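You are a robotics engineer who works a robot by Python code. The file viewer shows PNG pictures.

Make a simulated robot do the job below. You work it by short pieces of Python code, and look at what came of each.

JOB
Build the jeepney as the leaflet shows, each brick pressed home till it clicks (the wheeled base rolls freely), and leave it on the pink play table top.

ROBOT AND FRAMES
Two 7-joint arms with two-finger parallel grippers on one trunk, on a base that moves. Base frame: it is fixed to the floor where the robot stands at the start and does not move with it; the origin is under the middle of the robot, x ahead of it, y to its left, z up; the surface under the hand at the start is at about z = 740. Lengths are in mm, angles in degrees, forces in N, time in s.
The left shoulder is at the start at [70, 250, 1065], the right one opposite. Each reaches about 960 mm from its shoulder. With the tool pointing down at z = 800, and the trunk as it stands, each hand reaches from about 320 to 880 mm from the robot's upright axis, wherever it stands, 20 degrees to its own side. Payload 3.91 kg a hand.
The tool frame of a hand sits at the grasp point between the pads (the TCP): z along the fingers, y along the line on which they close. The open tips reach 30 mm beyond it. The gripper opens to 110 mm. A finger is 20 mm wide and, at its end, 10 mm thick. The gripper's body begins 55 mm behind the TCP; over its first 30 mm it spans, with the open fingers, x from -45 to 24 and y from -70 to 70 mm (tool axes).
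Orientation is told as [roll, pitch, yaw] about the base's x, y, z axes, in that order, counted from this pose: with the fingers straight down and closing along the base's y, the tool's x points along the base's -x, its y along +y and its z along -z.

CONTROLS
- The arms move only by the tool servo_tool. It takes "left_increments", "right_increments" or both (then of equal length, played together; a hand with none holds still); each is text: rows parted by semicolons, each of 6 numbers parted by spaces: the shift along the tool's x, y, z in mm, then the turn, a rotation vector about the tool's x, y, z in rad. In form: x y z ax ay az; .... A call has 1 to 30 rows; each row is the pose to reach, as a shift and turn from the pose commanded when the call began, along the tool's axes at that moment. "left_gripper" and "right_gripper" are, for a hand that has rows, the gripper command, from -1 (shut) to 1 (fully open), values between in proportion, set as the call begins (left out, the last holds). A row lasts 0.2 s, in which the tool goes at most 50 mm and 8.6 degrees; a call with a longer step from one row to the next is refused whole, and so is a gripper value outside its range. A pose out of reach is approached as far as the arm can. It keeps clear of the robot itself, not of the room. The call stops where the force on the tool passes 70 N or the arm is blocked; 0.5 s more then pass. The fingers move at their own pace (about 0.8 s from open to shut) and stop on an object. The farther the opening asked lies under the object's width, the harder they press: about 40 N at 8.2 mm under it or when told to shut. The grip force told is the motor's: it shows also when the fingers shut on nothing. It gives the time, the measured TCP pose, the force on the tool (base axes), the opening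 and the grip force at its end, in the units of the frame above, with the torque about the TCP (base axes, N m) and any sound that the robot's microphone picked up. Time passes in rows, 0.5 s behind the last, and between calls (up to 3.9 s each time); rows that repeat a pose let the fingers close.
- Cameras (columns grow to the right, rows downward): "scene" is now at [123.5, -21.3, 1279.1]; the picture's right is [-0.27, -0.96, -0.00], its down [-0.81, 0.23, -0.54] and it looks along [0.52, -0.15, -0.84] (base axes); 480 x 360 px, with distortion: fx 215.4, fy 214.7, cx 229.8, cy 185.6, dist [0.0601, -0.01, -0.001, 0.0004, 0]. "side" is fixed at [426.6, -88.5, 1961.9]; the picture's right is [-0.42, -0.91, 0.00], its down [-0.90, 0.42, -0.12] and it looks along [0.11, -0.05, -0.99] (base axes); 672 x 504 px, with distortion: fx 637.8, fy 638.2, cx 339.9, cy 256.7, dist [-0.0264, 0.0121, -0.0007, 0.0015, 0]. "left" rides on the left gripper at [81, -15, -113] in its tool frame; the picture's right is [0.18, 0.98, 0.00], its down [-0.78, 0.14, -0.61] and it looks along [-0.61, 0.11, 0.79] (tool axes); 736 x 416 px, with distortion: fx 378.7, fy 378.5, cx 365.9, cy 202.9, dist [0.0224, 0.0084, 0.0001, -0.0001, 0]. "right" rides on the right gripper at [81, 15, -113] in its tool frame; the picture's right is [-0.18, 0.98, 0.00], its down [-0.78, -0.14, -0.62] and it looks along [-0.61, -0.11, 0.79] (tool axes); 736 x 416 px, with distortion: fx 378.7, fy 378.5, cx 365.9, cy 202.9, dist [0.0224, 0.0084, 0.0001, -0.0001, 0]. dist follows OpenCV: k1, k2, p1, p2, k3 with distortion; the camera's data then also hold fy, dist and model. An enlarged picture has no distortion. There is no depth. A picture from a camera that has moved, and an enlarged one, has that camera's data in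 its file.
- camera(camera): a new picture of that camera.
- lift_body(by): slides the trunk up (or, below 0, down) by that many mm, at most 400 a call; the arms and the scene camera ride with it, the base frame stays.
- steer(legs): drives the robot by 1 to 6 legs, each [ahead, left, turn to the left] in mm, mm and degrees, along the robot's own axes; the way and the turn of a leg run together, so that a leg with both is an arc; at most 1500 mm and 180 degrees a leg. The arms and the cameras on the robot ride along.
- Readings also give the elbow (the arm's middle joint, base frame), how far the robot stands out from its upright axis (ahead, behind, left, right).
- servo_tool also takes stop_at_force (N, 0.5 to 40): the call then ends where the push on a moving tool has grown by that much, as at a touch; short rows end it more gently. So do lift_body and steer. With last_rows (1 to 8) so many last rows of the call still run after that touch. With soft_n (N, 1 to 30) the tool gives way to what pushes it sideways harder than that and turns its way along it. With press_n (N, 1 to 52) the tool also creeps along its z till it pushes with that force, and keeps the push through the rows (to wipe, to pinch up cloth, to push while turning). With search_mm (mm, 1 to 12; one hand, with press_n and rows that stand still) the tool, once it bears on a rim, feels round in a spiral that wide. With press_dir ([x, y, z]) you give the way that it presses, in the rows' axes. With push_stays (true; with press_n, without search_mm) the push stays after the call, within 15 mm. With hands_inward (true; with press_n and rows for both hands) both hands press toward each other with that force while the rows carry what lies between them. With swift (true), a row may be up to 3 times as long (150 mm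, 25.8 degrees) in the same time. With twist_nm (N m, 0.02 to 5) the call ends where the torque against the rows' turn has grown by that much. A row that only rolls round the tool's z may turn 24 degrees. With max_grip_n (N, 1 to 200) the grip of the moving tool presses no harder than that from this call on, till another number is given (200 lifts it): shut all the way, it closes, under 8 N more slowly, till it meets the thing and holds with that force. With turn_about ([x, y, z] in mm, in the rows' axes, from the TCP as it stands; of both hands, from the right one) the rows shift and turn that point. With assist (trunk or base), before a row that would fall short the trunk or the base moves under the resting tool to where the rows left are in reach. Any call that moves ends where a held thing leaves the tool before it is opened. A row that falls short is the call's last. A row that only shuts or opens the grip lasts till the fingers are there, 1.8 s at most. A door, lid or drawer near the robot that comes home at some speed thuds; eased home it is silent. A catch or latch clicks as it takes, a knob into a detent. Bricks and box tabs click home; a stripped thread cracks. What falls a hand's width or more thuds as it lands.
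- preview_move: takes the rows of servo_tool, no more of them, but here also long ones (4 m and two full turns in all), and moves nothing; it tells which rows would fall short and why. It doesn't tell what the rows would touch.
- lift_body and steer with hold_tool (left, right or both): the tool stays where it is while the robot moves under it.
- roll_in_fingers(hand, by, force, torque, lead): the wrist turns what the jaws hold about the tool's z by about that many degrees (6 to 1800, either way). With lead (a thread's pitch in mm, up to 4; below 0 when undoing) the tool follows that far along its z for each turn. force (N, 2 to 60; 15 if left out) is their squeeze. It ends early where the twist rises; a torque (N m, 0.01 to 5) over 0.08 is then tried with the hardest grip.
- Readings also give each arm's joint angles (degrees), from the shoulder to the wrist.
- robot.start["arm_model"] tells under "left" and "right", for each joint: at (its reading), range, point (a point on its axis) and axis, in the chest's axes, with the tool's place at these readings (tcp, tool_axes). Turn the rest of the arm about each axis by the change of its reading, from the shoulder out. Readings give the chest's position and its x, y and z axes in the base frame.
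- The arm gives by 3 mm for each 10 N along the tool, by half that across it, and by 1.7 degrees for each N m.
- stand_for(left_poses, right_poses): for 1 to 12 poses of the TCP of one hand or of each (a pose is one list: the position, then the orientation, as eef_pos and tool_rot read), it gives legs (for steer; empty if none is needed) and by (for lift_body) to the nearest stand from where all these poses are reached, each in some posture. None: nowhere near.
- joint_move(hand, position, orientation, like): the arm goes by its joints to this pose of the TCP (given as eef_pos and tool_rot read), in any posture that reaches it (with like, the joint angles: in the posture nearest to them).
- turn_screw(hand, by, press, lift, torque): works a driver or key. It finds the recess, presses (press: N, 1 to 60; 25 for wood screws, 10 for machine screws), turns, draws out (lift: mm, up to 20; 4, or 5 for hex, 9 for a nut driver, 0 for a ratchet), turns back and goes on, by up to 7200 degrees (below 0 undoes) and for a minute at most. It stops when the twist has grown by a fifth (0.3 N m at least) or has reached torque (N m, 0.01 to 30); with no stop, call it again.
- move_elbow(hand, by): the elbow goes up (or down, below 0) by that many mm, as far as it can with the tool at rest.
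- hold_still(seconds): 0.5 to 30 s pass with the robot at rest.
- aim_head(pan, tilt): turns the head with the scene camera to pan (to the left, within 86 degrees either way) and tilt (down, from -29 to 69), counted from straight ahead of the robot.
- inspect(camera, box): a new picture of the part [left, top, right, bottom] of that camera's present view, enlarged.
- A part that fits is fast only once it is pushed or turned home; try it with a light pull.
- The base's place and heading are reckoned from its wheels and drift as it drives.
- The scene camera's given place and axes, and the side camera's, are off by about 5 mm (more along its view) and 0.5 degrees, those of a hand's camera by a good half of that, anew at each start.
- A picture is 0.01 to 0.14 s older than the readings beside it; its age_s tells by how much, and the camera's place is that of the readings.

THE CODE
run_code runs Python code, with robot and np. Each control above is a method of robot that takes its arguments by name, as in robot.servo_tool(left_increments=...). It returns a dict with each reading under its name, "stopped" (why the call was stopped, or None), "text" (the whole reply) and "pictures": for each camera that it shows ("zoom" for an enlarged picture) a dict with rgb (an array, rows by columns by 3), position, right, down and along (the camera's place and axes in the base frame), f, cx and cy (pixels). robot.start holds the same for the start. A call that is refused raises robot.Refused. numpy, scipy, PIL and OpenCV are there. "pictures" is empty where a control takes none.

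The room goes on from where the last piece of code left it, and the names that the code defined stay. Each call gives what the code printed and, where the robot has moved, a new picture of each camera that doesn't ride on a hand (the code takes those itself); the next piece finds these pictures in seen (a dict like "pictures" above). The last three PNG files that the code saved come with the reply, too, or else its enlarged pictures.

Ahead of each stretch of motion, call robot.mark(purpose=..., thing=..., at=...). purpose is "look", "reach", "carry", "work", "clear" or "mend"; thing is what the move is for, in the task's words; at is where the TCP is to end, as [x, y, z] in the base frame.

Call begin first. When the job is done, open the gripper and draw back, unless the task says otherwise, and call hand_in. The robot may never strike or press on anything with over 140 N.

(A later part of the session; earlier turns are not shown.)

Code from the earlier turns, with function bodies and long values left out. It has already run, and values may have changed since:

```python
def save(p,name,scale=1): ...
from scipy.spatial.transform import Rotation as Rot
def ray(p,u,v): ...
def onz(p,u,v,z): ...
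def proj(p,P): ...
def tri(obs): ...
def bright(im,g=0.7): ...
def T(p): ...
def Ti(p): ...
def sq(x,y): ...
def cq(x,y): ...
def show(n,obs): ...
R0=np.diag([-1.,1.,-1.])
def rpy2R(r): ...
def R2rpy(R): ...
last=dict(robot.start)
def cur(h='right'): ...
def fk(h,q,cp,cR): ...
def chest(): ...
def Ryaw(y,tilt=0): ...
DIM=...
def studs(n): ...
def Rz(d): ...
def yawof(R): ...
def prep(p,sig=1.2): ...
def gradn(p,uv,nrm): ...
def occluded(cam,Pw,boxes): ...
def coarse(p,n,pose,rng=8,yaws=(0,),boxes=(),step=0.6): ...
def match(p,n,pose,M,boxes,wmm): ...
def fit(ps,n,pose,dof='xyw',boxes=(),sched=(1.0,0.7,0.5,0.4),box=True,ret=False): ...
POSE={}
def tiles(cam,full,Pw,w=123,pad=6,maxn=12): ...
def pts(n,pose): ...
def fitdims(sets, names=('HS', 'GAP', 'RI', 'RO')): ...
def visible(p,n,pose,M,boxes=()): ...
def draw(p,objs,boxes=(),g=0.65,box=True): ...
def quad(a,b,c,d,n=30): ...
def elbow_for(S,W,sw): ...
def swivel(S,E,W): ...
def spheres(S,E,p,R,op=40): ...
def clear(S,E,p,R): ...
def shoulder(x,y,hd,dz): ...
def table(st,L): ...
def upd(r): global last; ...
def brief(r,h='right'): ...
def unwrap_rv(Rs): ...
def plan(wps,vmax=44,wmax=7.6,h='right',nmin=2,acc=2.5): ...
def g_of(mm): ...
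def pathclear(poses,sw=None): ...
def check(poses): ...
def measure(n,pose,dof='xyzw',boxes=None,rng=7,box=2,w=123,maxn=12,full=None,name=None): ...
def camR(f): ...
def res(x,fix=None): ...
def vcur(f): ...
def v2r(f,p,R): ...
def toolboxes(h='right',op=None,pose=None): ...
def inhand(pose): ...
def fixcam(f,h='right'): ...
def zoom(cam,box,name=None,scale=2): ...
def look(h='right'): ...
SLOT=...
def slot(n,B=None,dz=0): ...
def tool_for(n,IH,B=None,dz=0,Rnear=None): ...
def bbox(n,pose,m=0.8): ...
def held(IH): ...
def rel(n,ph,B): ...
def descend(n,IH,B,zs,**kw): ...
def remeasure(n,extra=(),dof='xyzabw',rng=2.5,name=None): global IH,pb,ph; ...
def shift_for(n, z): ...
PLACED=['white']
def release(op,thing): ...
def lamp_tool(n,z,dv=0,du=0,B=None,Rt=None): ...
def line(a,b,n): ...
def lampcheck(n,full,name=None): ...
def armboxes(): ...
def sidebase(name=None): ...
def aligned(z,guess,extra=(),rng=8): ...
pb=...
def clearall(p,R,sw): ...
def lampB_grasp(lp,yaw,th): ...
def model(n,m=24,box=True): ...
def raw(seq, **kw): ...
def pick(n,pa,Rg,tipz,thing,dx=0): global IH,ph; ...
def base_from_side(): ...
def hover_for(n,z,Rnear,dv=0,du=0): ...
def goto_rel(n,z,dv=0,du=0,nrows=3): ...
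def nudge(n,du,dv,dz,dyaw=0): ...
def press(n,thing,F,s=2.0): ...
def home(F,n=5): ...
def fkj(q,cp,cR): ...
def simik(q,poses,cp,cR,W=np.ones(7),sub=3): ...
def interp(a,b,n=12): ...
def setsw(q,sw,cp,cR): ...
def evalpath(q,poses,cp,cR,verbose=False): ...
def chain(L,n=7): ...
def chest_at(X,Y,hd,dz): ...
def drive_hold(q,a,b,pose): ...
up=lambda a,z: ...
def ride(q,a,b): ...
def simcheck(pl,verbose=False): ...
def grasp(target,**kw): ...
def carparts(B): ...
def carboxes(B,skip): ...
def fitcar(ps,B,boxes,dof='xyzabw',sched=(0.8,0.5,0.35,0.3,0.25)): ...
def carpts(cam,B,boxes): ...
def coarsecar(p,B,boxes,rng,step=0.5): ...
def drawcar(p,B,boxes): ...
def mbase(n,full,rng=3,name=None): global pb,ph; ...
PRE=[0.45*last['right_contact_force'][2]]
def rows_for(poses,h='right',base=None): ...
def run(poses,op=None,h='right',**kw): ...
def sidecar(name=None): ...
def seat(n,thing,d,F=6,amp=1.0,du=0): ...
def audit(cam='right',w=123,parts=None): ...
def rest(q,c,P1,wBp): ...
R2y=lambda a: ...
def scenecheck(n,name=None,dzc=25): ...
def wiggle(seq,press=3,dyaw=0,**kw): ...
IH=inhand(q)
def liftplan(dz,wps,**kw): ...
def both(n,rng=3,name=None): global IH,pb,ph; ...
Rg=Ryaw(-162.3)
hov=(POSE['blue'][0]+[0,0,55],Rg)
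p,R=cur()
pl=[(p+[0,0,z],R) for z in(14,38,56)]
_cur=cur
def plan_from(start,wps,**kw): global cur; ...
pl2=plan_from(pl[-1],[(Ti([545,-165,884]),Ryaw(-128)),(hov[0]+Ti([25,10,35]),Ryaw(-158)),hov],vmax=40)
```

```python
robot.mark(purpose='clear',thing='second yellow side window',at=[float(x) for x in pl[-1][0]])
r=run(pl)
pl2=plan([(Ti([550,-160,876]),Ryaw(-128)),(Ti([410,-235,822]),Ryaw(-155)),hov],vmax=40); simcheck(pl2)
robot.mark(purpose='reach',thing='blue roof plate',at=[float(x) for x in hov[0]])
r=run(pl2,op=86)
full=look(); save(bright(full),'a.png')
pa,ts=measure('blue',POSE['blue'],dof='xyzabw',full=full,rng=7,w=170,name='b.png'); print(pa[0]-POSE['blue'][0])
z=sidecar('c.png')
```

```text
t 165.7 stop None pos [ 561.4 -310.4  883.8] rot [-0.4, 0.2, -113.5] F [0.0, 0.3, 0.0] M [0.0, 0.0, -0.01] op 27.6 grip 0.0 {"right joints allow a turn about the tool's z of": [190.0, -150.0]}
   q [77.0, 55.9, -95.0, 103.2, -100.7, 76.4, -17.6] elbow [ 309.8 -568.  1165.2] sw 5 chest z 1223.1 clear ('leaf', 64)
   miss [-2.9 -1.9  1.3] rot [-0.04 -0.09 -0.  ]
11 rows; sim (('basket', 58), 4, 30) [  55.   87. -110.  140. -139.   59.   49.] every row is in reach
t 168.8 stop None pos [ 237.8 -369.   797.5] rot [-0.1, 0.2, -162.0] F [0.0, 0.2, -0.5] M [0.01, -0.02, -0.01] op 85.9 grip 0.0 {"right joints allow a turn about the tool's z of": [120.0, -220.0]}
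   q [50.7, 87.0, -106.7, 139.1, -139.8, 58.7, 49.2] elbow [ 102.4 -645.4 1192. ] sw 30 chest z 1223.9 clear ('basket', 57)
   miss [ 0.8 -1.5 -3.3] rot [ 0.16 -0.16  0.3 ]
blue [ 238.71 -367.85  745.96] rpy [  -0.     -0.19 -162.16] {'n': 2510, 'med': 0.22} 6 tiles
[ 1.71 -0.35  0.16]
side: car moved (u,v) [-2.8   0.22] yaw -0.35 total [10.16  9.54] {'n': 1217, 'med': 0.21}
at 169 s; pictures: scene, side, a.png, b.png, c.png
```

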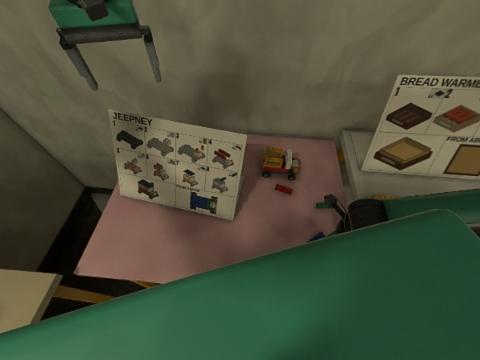

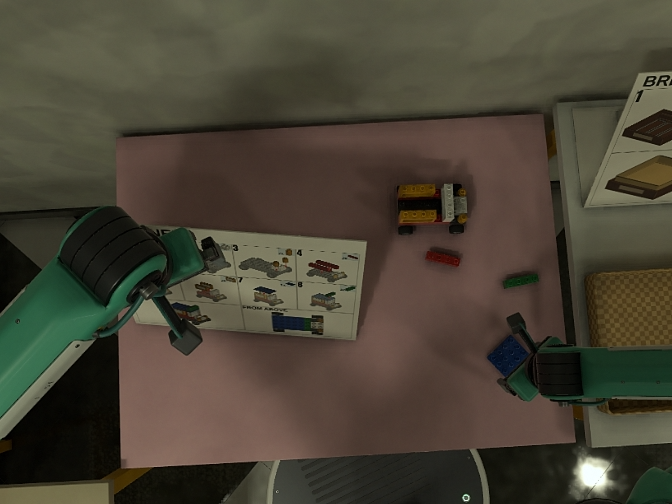

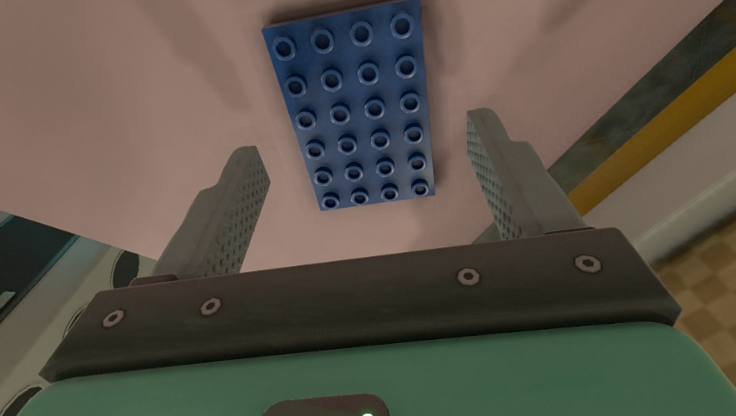

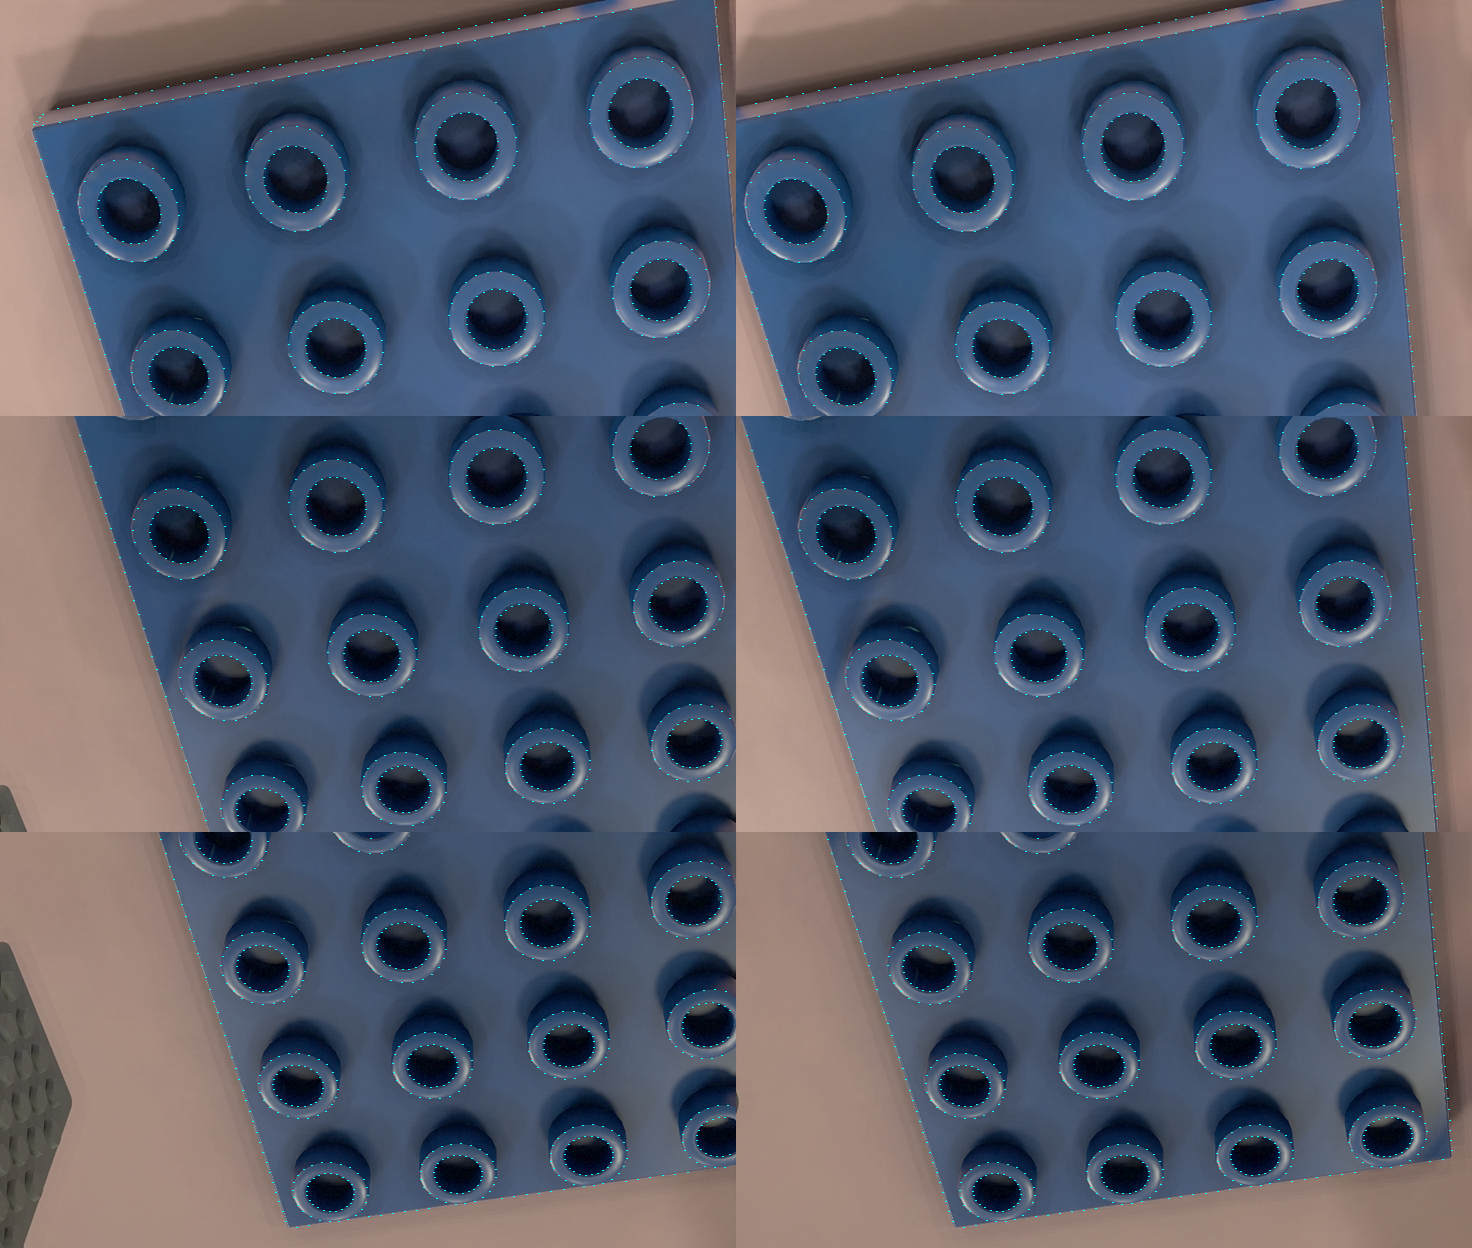

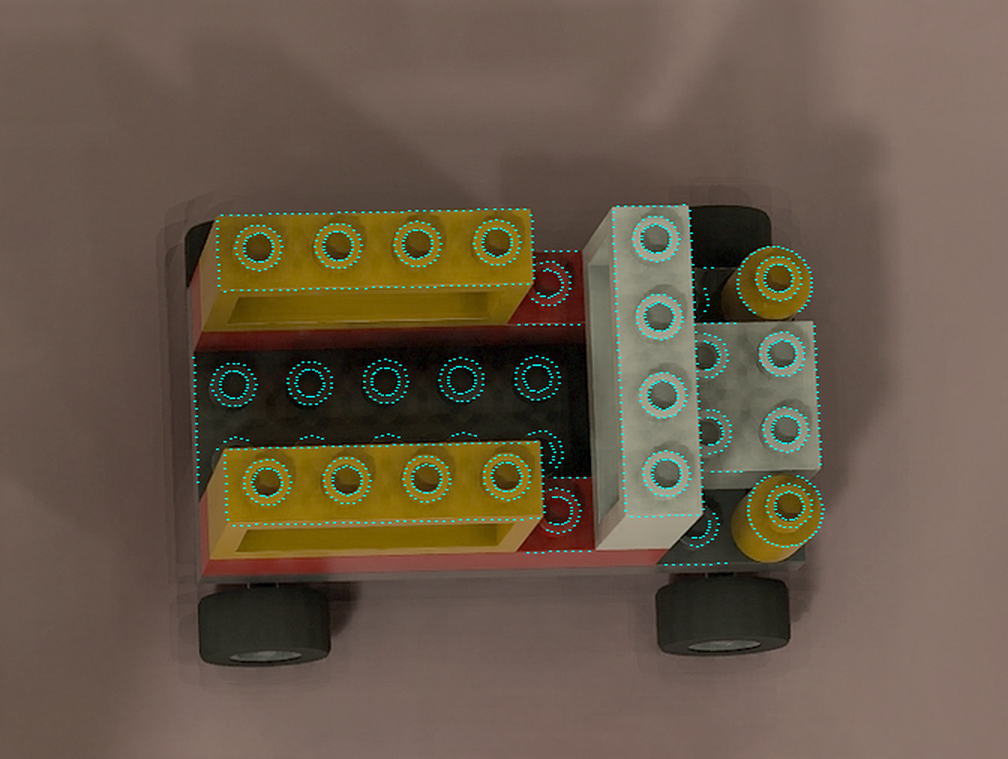

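```python
pick('blue',pa,Ryaw(yawof(pa[1])),1.2,'blue roof plate')
POSE['base']=base_from_side(); print(POSE['base'][0])
```

```text
t 169.9 stop None pos [ 238.8 -366.3  769.9] rot [0.2, 0.0, -162.4] F [0.7, -2.3, 4.7] M [0.16, 0.02, -0.02] op 85.7 grip 0.1 {"right joints allow a turn about the tool's z of": [120.0, -230.0]}
   q [48.4, 83.4, -107.5, 135.5, -142.4, 57.1, 51.9] elbow [ 117.3 -644.7 1177.5] sw 32 chest z 1224.0 clear ('nbtab', 42)
   miss [ 0.09  1.55 -0.86] rot [-0.19 -0.06 -0.24]
t 170.9 stop None pos [ 239.  -366.4  769.8] rot [0.1, 0.0, -162.3] F [0.6, 1.2, 4.0] M [-0.12, -0.04, 0.01] op 62.6 grip 39.6 {'left_mean force': [0.15, -0.02, -0.05], 'right_mean force': [0.41, -0.29, 3.77], "right joints allow a turn about the tool's z of": [120.0, -230.0]}
   q [48.3, 83.5, -107.4, 135.4, -142.2, 56.9, 51.6] elbow [ 116.6 -642.7 1176.2] sw 31 chest z 1223.9 clear ('nbtab', 42)
blue [ 238.79 -366.55  746.34] rpy [   0.23   -0.1  -162.07] {'n': 1399, 'med': 0.36} 8 tiles
in hand [-0.25  0.03 23.46] [ 0.13 -0.1   0.23] tips above bottom -0.1
[ 572.71 -348.3   772.  ]
at 171 s; pictures: scene, side, a.png, b.png
```

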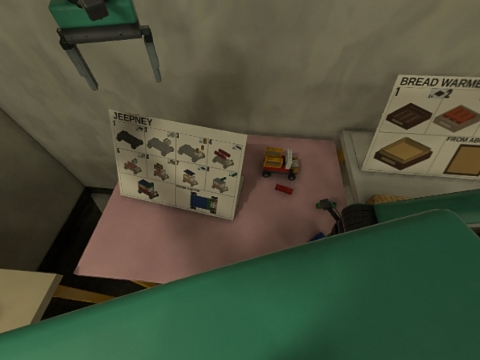

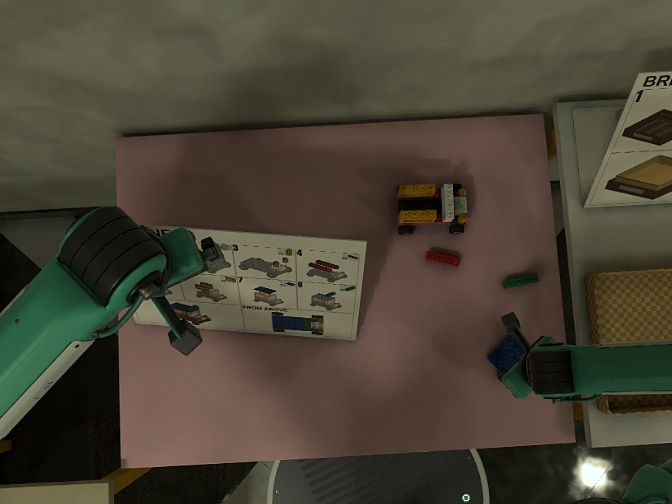

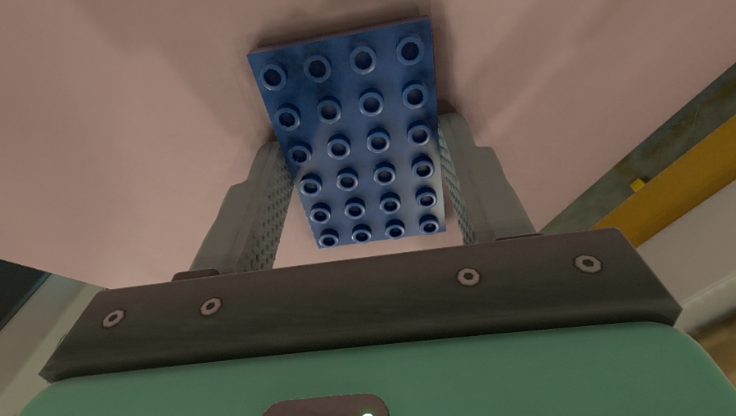

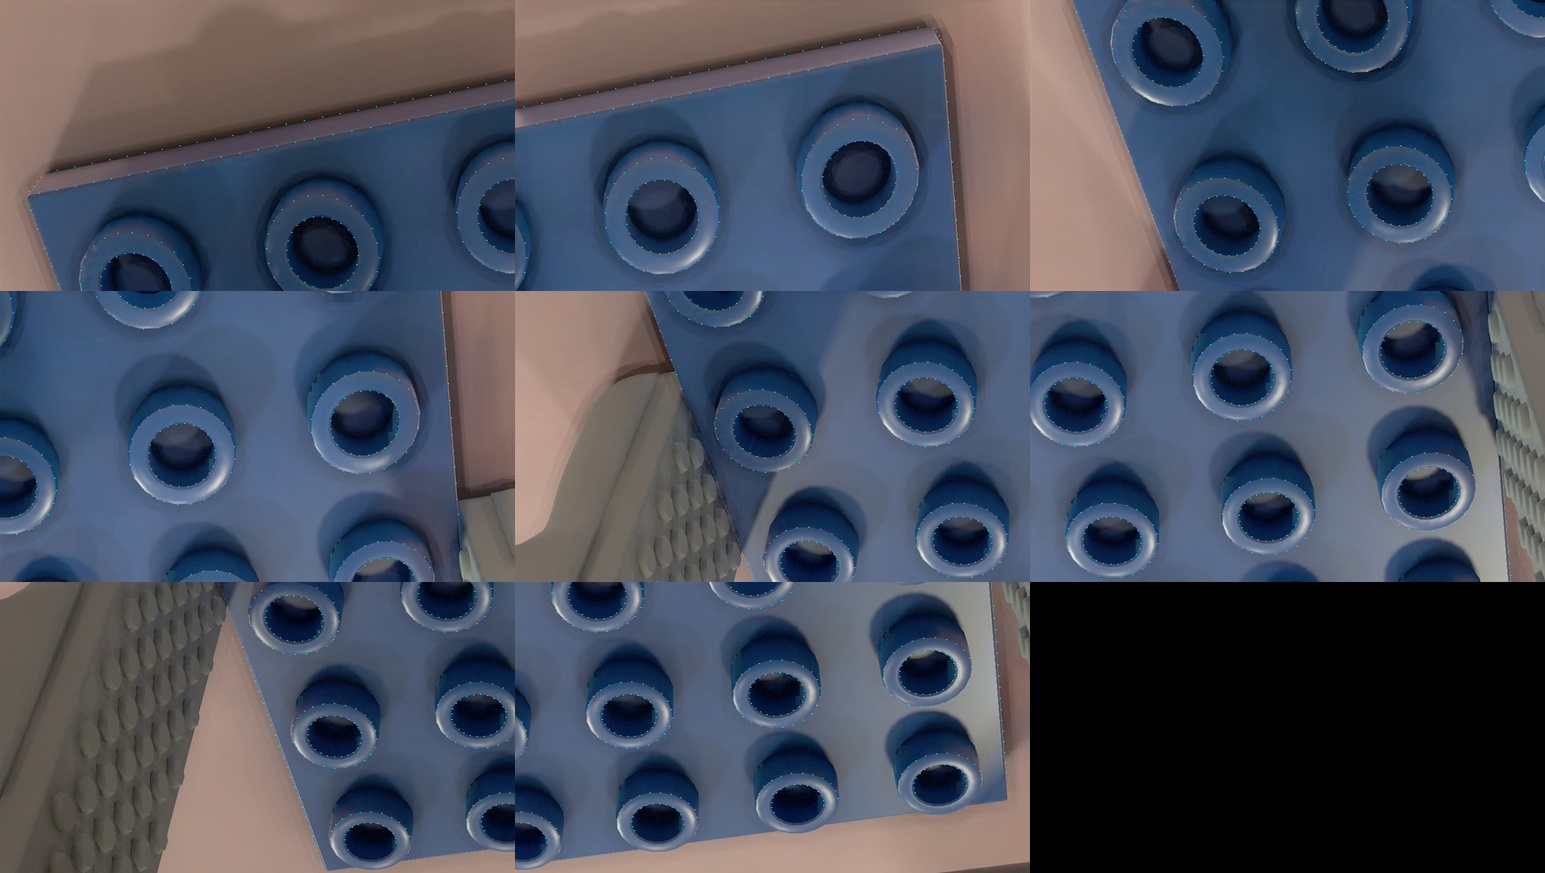

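```python
print(SLOT); print(DIM); print({k:(v[0].round(1),round(yawof(v[1]),1)) for k,v in POSE.items()}); print(PLACED, IH, PRE)
print({k:v for k,v in last.items() if k not in('pictures','text')})
f=look(); save(bright(f),'a.png',1.5)
s=robot.camera(camera='side')['pictures']['side']; save(s,'b.png',1.5)
s=robot.camera(camera='scene')['pictures']['scene']; save(s,'c.png',2)
```

```text
{'white': (48, 0, 19.0, 0), 'lampA': (56, 24, 19.0, 0), 'lampB': (56, -24, 19.0, 0), 'red6A': (-16, 24, 19.0, 0), 'red6B': (-16, -24, 19.0, 0), 'wind': (24, 0, 57.4, 90), 'winA': (-32, 24, 57.4, 0), 'winB': (-32, -24, 57.4, 0), 'blue': (-16, 0, 63.8, 0), 'green': (24, 0, 83.0, 90)}
{'base': (8, 4, 9.6), 'red4': (4, 1, 19.2), 'green': (4, 1, 19.2), 'lampA': (1, 1, 19.2), 'lampB': (1, 1, 19.2), 'blue': (6, 4, 6.4), 'red6A': (6, 1, 19.2), 'red6B': (6, 1, 19.2), 'winA': (4, 1, 38.4), 'winB': (4, 1, 38.4), 'white': (2, 2, 19.2), 'wind': (4, 1, 38.4)}
{'base': (array([ 572.7, -348.3,  772. ]), np.float64(-113.7)), 'red4': (array([ 476.8, -331.5,  758.7]), np.float64(-128.7)), 'green': (array([ 373.7, -447.2,  757.4]), np.float64(-103.9)), 'lampA': (array([ 371.6, -303.3,  758.7]), np.float64(-0.4)), 'lampB': (array([ 648.5, -573.4,  758.7]), np.float64(-0.4)), 'blue': (array([ 237. , -367.5,  745.8]), np.float64(-162.3)), 'red6A': (array([ 352. , -196.6,  758.2]), np.float64(-85.6)), 'red6B': (array([755.9, -59.6, 758.7]), np.float64(-133.0)), 'winA': (array([342.8, -72. , 777.9]), np.float64(-105.7)), 'winB': (array([366.3,  73.4, 777.9]), np.float64(168.4)), 'white': (array([443.2, 187.6, 758.7]), np.float64(-109.4)), 'wind': (array([840.7, 113.7, 778.4]), np.float64(-111.3))}
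['white', 'lampA', 'lampB', 'red6A', 'red6B', 'wind', 'winA', 'winB'] (array([-0.25,  0.03, 23.46]), array([[-1.,  0.,  0.],
       [ 0.,  1., -0.],
       [-0., -0., -1.]])) [0]
{'stopped': None, 'time_s': 170.9, 'left_eef_pos': [578.0, 68.9, 1199.8], 'left_tool_rot': [0.1, 0.0, 0.0], 'left_contact_force': [0.0, 0.0, -1.2], 'left_moment': [0.02, -0.01, 0.01], 'left_opening': 110.1, 'left_grip_force': 0.0, 'left_joint angles': [109.2, 25.3, -90.9, 93.2, -72.3, 96.3, -111.2], 'left_elbow': [423.0, 405.0, 1343.7], 'right_eef_pos': [239.0, -366.4, 769.8], 'right_tool_rot': [0.1, 0.0, -162.3], 'right_contact_force': [0.6, 1.2, 4.0], 'right_moment': [-0.12, -0.04, 0.01], 'right_opening': 62.6, 'right_grip_force': 39.6, 'right_joint angles': [48.3, 83.5, -107.4, 135.4, -142.2, 56.9, 51.6], 'right_elbow': [116.6, -642.7, 1176.2], 'trunk travel left (down, up)': [-657.0, 283.0], 'robot x, y, heading': [4.3, 4.4, -0.1], 'stands out': [625.0, 290.0, 470.0, 721.0], 'chest position': [7.6, 1.3, 1223.9], 'chest axes': [[1.0, -0.0006, -0.0029], [0.0006, 1.0, 0.0009], [0.0029, -0.0009, 1.0]], 'head pan, tilt': [-15.9, 57.2], 'arm_model': {'left': {'at': [109.52, 25.43, -91.47, 93.47, -72.08, 95.7, -111.21], 'range': [[-66.0, 170.0], [-23.0, 147.0], [-147.0, 147.0], [2.0, 144.0], [-164.0, 164.0], [-115.0, 115.0], [-172.0, 172.0]], 'point': [[66.3, 175.7, 0.3], [66.3, 251.3, 0.3], [168.3, 302.9, 36.8], [414.5, 405.2, 124.4], [474.7, 303.0, 142.8], [565.4, 69.7, 168.8], [565.8, 69.6, 113.8]], 'axis': [[0.0, -1.0, 0.0013], [-0.3375, 0.0012, 0.9413], [-0.8501, -0.4299, -0.3043], [0.327, 0.022, -0.9448], [-0.3606, 0.927, -0.1033], [0.9318, 0.363, 0.0054], [-0.0064, 0.0017, 1.0]], 'slides': [False, False, False, False, False, False, False], 'tcp': [566.7, 69.4, -21.2], 'tool_axes': [[-1.0, -0.0013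, -0.0064], [-0.0013, 1.0, -0.0017], [0.0064, -0.0017, -1.0]]}, 'right': {'at': [80.9, 76.35, -53.42, 118.48, -78.07, 115.16, -135.9], 'range': [[-66.0, 170.0], [-23.0, 147.0], [-147.0, 147.0], [2.0, 144.0], [-164.0, 164.0], [-115.0, 115.0], [-172.0, 172.0]], 'point': [[66.3, -173.1, 0.8], [66.3, -248.7, 0.9], [94.2, -365.3, -3.4], [176.8, -633.6, -3.9], [265.8, -574.2, 50.6], [428.7, -415.6, 158.4], [429.0, -415.6, 103.4]], 'axis': [[0.0, -1.0, 0.0013], [-0.1547, -0.0012, -0.988], [0.2331, -0.9718, -0.0353], [-0.448, -0.1395, 0.8831], [0.6474, 0.6305, 0.4281], [-0.6959, 0.7182, -0.0054], [0.0061, -0.0016, -1.0]], 'slides': [False, False, False, False, False, False, False], 'tcp': [429.8, -415.9, -31.6], 'tool_axes': [[-1.0, 0.0001, -0.0061], [0.0001, 1.0, -0.0016], [0.0061, -0.0016, -1.0]]}}, "right joints allow a turn about the tool's z of": [120.0, -230.0], 'left_mean force': [0.15, -0.02, -0.05], 'right_mean force': [0.41, -0.29, 3.77], 'stopped in row 7 (right hand)': "the force on the tool changed by as much as was asked; the commanded pose now lies on the row's line, as far along as the tool got", 'the right tool went since the first touch': [0.1, -0.1, -1.8], 'heard': 'click', 'stopped in row 2 (right hand)': 'it sank and bears again, or is held from two sides; the commanded pose is now the measured one', 'stopped in row 6 (right hand)': "the force on the tool changed by as much as was asked; the commanded pose now lies on the row's line, as far along as the tool got", 'right_still pressing with': 5}
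at 171 s; pictures: a.png, b.png, c.png
```

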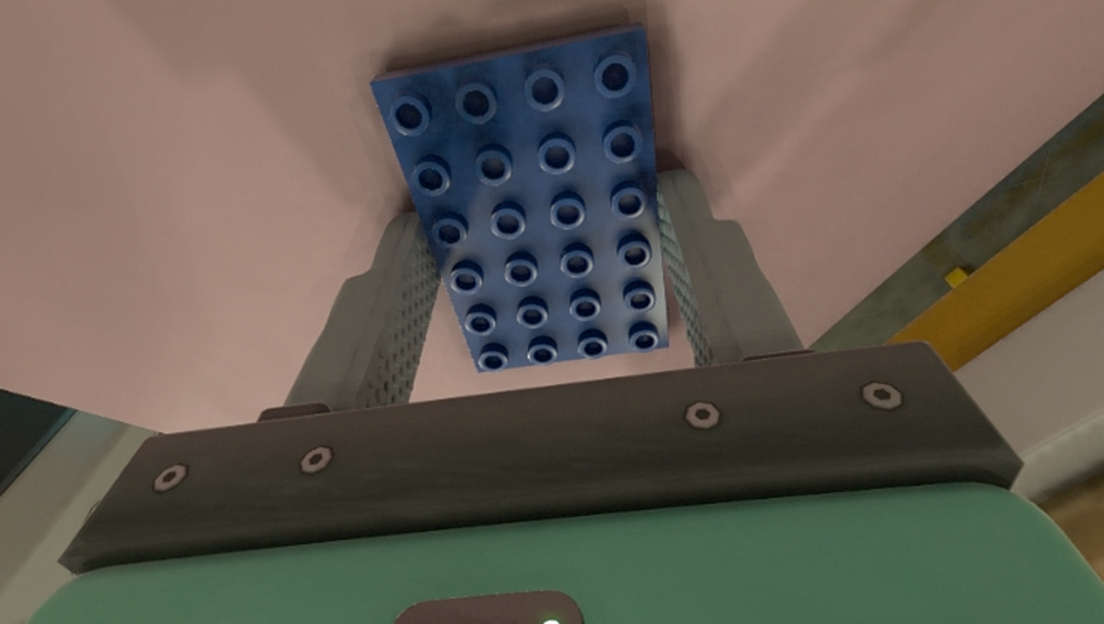

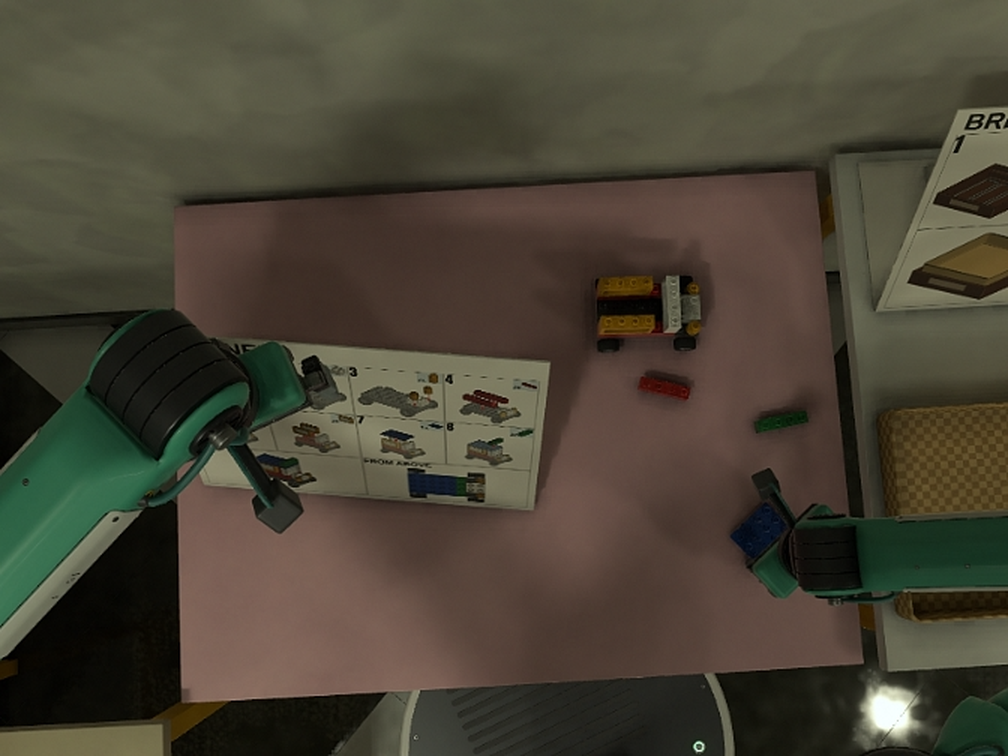

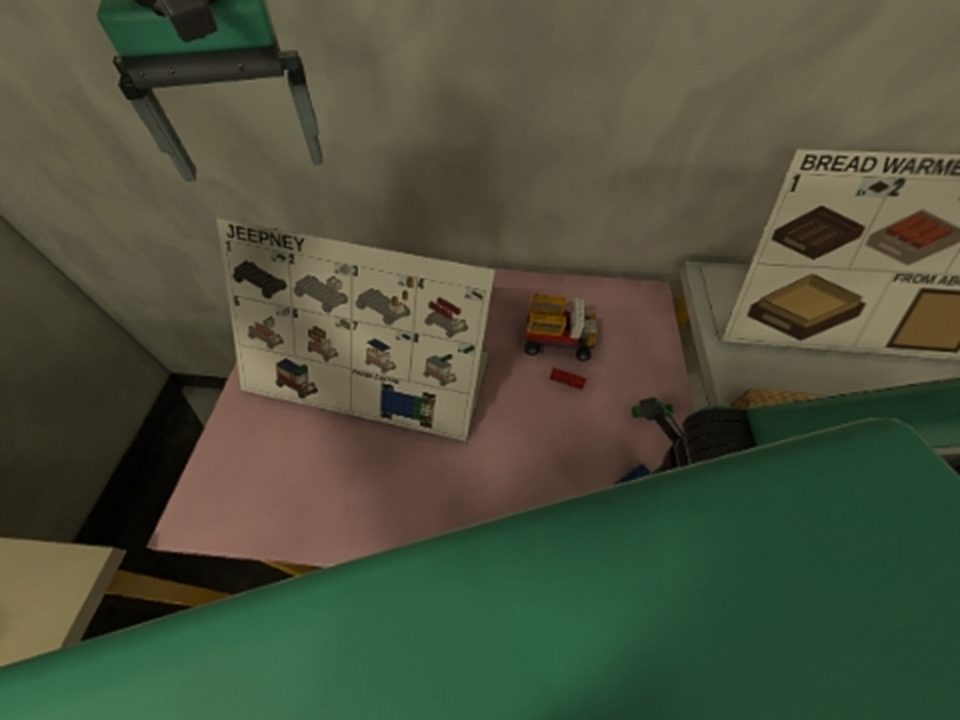

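```python
p,R=cur(); print('now',T(p),'car',T(POSE['base'][0]),'green',T(POSE['green'][0]),'red4',T(POSE['red4'][0]))
h1=hover_for('blue',28,Ryaw(-113)); h2=hover_for('blue',9,Ryaw(-113))
print(T(h1[0]),T(h2[0]),Rot.from_matrix(h1[1]@R0.T).as_euler('xyz',degrees=True))
wps=[(p+Ti([6,2,22]),R),(Ti([430,-232,828]),Ryaw(-150)),(Ti([550,-175,880]),Ryaw(-126)),(h1[0]+Ti([-25,-12,8]),Ryaw(-115)),h1]
pl=plan(wps)
simcheck(pl+line(h1,h2,4),True)
```

```text
now [ 357.98 -251.44  769.8 ] car [ 661.1 -110.7  772. ] green [ 513.04 -276.43  757.42] red4 [ 565.84 -130.69  758.7 ]
[661.66 -94.51 887.26] [661.66 -94.51 868.26] [  -0.13    0.1  -113.98]
[ 360.46 -250.58  782.54] elbow [ 346.12 -556.21 1181.39] sw 31 ('nbtab', 50) [  49.   85. -107.  137. -140.   58.   50.]
[ 378.49 -245.91  805.33] elbow [ 342.25 -559.07 1189.99] sw 26 ('basket', 66) [  53.   86. -104.  138. -134.   60.   45.]
[ 415.2  -236.99  821.56] elbow [ 349.72 -555.21 1189.93] sw 21 ('basket', 80) [  57.   85. -101.  135. -126.   63.   32.]
[ 451.56 -223.01  838.89] elbow [ 363.96 -546.94 1186.29] sw 16 ('basket', 102) [  61.   83.  -98.  132. -119.   66.   22.]
[ 486.23 -207.22  856.15] elbow [ 381.51 -535.63 1182.3 ] sw 12 ('basket', 128) [  65.   80.  -96.  129. -114.   70.   12.]
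[ 522.19 -189.45  871.52] elbow [ 402.57 -520.28 1178.12] sw 9 ('leaf', 119) [  68.   76.  -94.  125. -109.   73.    2.]
[ 559.16 -169.51  882.2 ] elbow [ 426.2  -500.29 1173.46] sw 7 ('leaf', 96) [  70.   72.  -92.  119. -106.   75.   -6.]
[ 591.75 -142.03  890.06] elbow [ 452.37 -473.94 1168.11] sw 5 ('leaf', 76) [  72.   67.  -91.  114. -104.   77.  -12.]
[ 624.43 -113.97  894.86] elbow [ 476.56 -444.55 1163.54] sw 3 ('leaf', 71) [  74.   61.  -91.  107. -102.   78.  -17.]
[650.61 -99.52 891.96] elbow [ 490.31 -424.55 1159.63] sw 3 ('leaf', 84) [  74.   58.  -90.  102. -101.   78.  -21.]
[661.66 -94.51 887.26] elbow [ 495.35 -416.11 1156.87] sw 3 ('leaf', 93) [  74.   56.  -90.   99. -101.   78.  -22.]
[661.66 -94.51 884.48] elbow [ 495.41 -415.71 1155.83] sw 3 ('leaf', 93) [  74.   56.  -90.   99. -101.   78.  -22.]
[661.66 -94.51 877.76] elbow [ 495.55 -414.69 1153.3 ] sw 3 ('leaf', 93) [  73.   56.  -91.   98. -101.   77.  -22.]
[661.66 -94.51 871.04] elbow [ 495.69 -413.62 1150.75] sw 3 ('leaf', 94) [  73.   56.  -91.   98. -102.   77.  -22.]
[661.66 -94.51 868.26] elbow [ 495.75 -413.16 1149.68] sw 3 ('leaf', 95) [  73.   56.  -91.   98. -102.   76.  -22.]
15 rows; sim (('nbtab', 50), 6, 3) [  73.   56.  -91.   98. -102.   76.  -22.] every row is in reach
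at 171 s; pictures: scene, side
```

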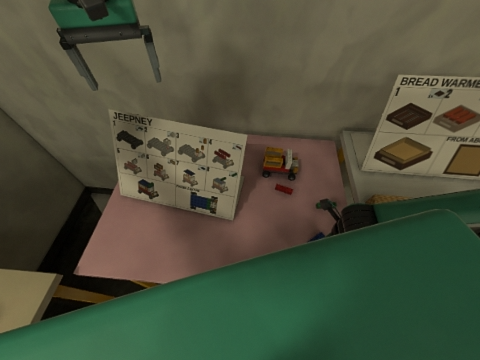

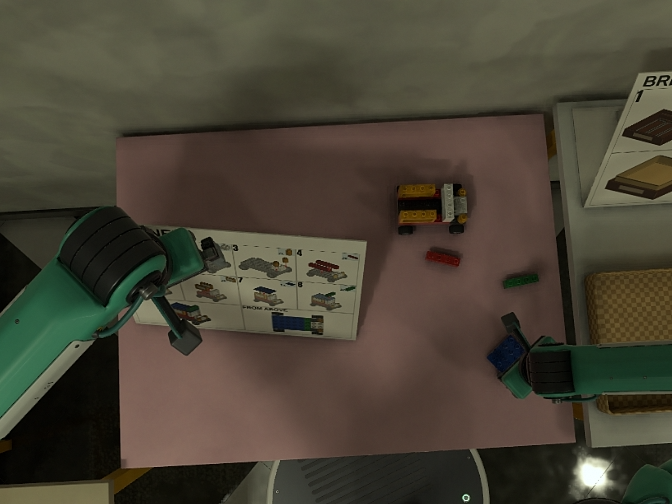

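```python
robot.mark(purpose='carry',thing='blue roof plate',at=[float(x) for x in h2[0]])
r=run(pl+line(h1,h2,4))
full=look(); save(bright(full),'a.png',1.5)
```

```text
t 174.4 stop None pos [ 580.8 -335.4  870. ] rot [0.1, -0.1, -114.0] F [-0.4, -0.3, -0.3] M [-0.01, 0.0, -0.02] op 62.6 grip 40.8 {"right joints allow a turn about the tool's z of": [190.0, -150.0]}
   q [76.0, 55.9, -94.9, 98.4, -100.7, 74.9, -21.6] elbow [ 307.8 -570.6 1160. ] sw 5 chest z 1221.7 clear ('leaf', 97)
   miss [ 1.55 -1.93  1.74] rot [-0.28 -0.12 -0.02]
at 174 s; pictures: scene, side, a.png
```

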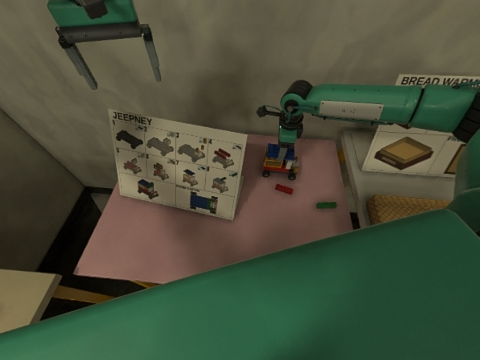

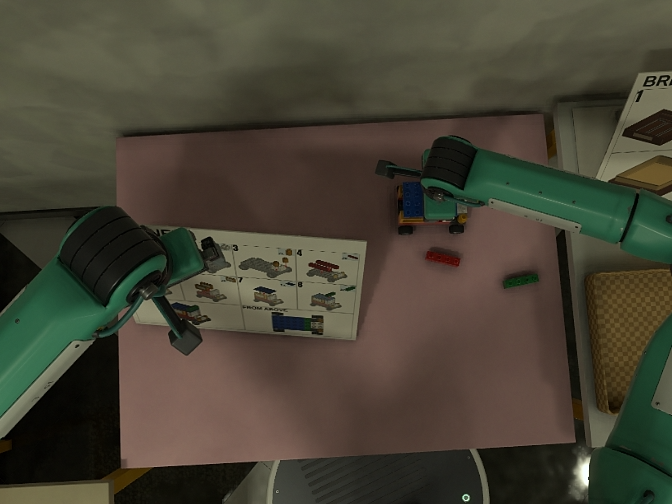

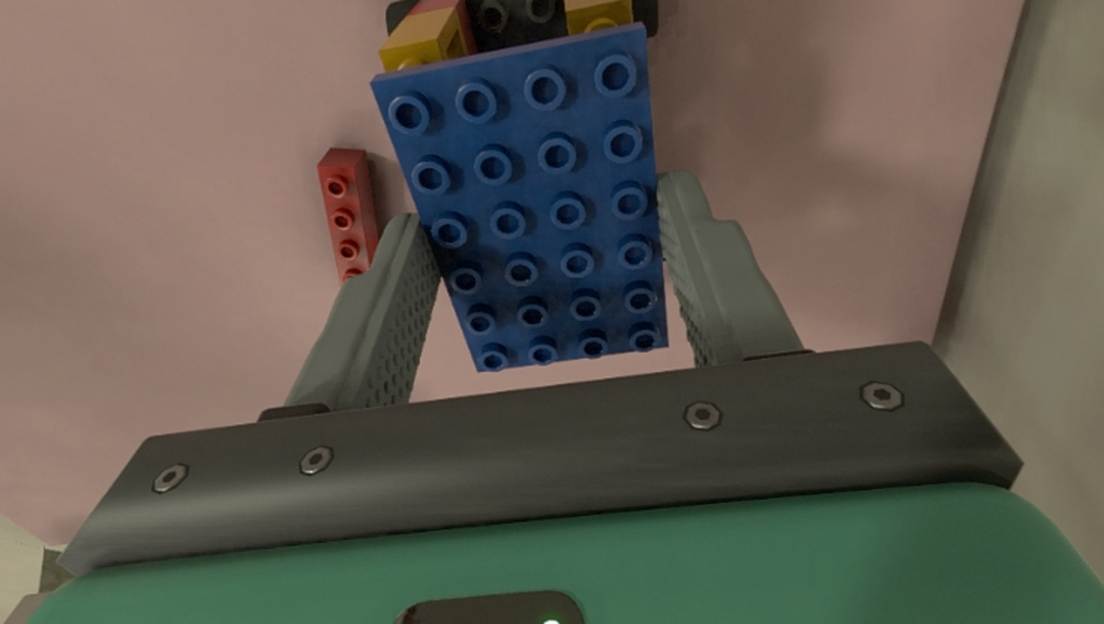

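```python
B0=POSE['base']
d=both('blue',6,'b.png')
z=zoom('right',[240,0,450,70]); save(bright(z),'c.png',1.5)
```

```text
blue [ 580.74 -335.69  846.44] rpy [   0.24   -0.26 -113.78] {'n': 1477, 'med': 0.34} 8 tiles
in hand moved [-0.   -0.02  0.11] {'n': 1492, 'med': 0.34}
car [ 574.45 -347.22  771.63] [  -0.19   -0.03 -113.7 ] {'n': 123, 'med': 0.27} 2 tiles
blue bottom rel. to its place (u,v,z) [ 2.98  0.93 11.02] lean(u,v) deg [-0.24 -0.43] yaw -0.09
at 174 s; pictures: a.png, b.png, c.png
```

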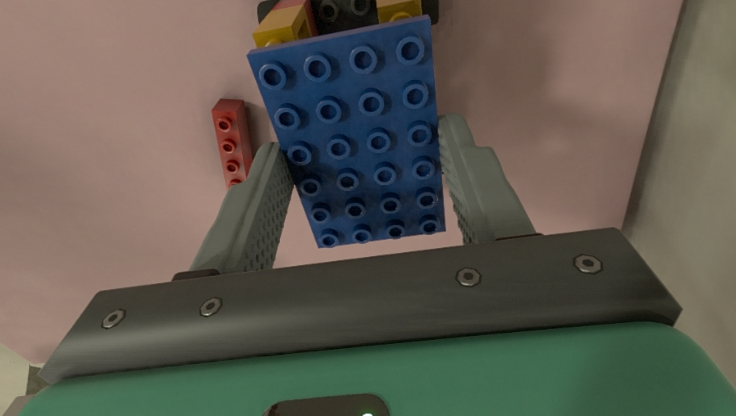

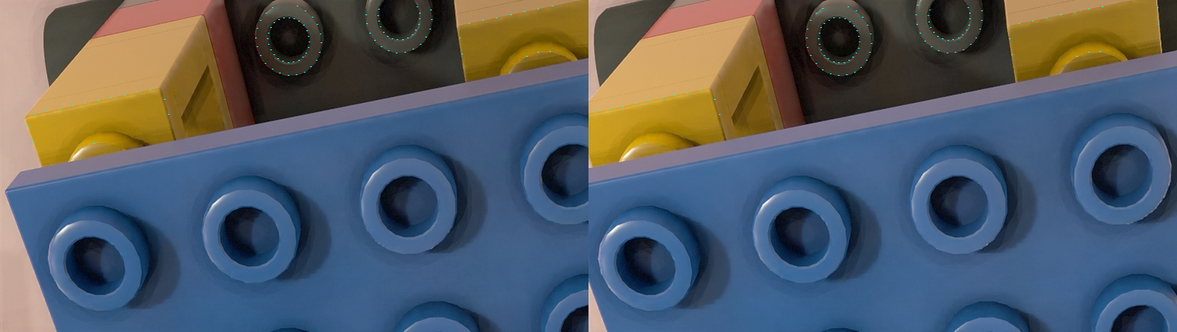

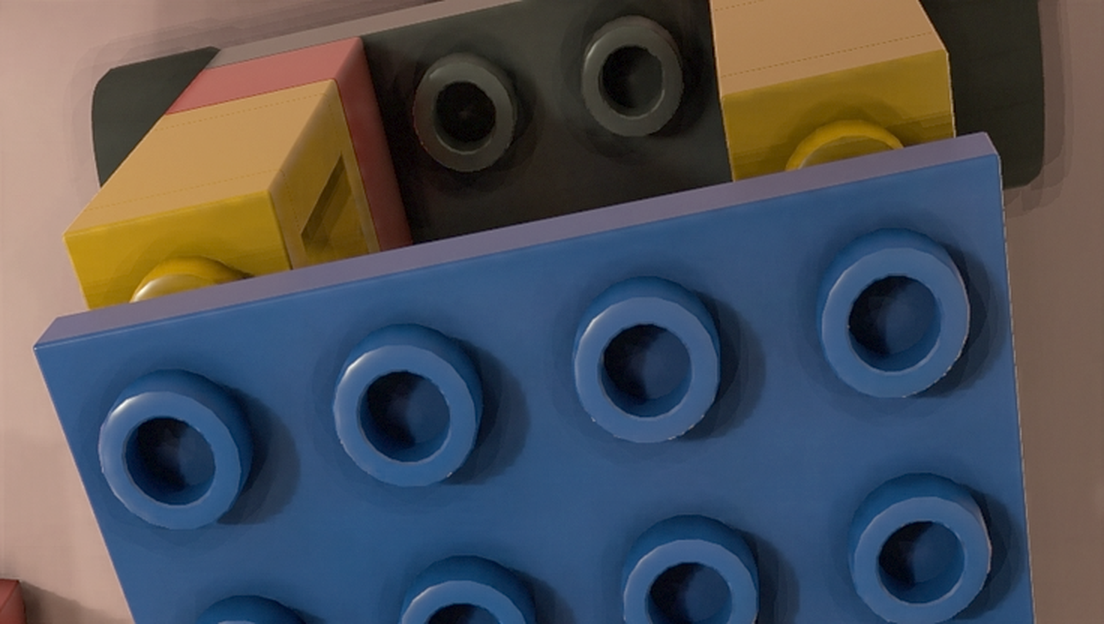

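```python
scenecheck('blue','a.png',35)
```

```text
scene cam minus hand cam (u,v) [ 0.26 -1.46] {'n': 505, 'med': 0.36} car {'n': 288, 'med': 0.3} [ 1.71 -2.85  2.86] [-0.12  0.26  0.91]
at 174 s; pictures: a.png
```

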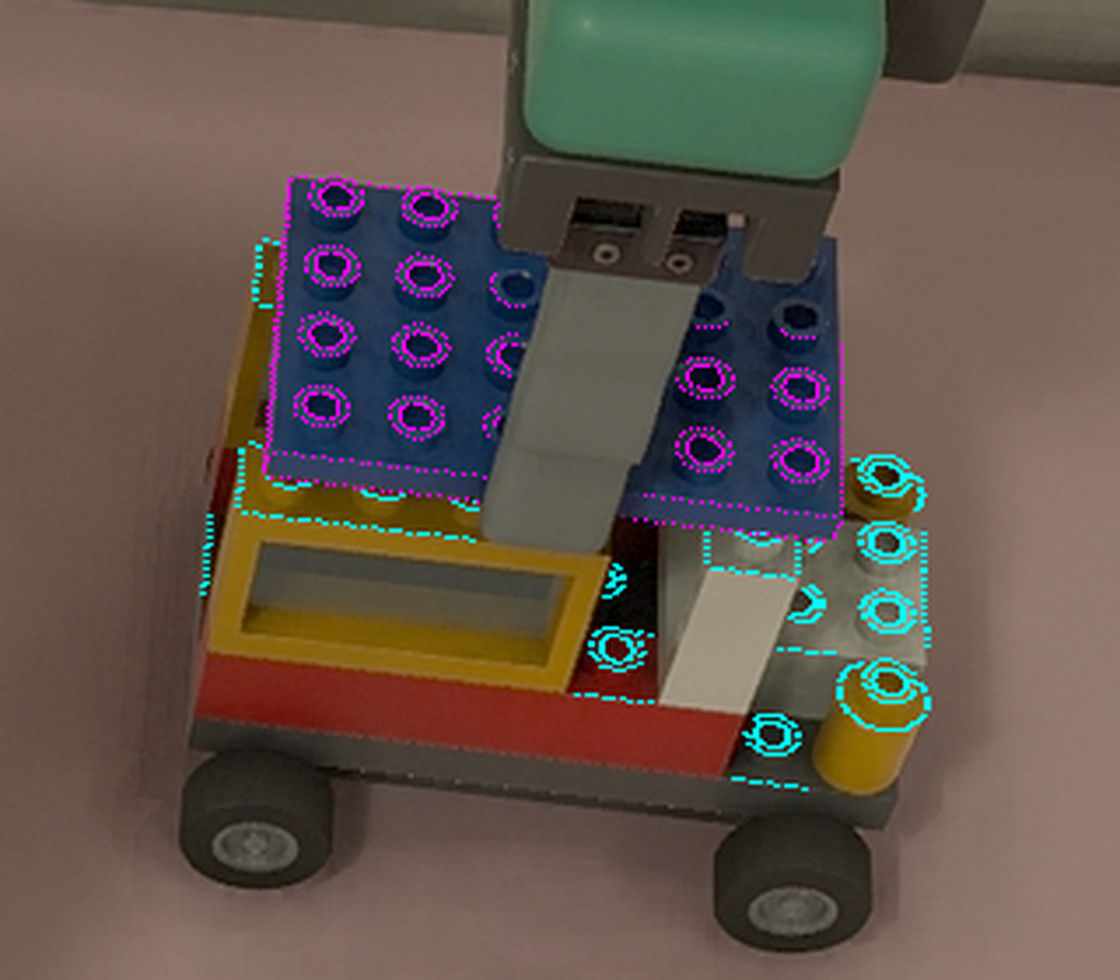

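```python
pb=(pb[0],Rz(yawof(pb[1]))); POSE['base']=pb
robot.mark(purpose='carry',thing='blue roof plate',at=[float(x) for x in shift_for('blue',5.6)[0]])
d=goto_rel('blue',5.6,0,0.1)
scenecheck('blue','b.png',35)
z=zoom('right',[240,0,450,70]); save(bright(z),'c.png',1.5)
```

```text
t 176.0 stop None pos [ 581.7 -333.2  865.6] rot [-0.5, 0.1, -114.1] F [0.2, 0.2, 0.5] M [-0.04, 0.03, 0.02] op 62.6 grip 40.3 {"right joints allow a turn about the tool's z of": [190.0, -150.0]}
   q [75.5, 55.4, -94.9, 97.8, -100.5, 74.5, -21.7] elbow [ 309.9 -566.3 1158.1] sw 6 chest z 1221.7 clear ('leaf', 98)
   miss [ 0.75 -0.69  1.01] rot [ 0.08  0.35 -0.18]
car [ 574.55 -348.32  774.28] [   0.45   -1.48 -113.65] {'n': 78, 'med': 0.15} 1 tiles
blue bottom rel. to its place (u,v,z) [1.09 0.74 4.36] lean(u,v) deg [1.41 0.8 ] yaw -0.24
scene cam minus hand cam (u,v) [-0.83 -0.18] {'n': 350, 'med': 0.55} car {'n': 255, 'med': 0.24} [ 1.71 -1.88 -0.09] [-1.9   0.39  0.75]
at 176 s; pictures: scene, side, a.png, b.png, c.png
```

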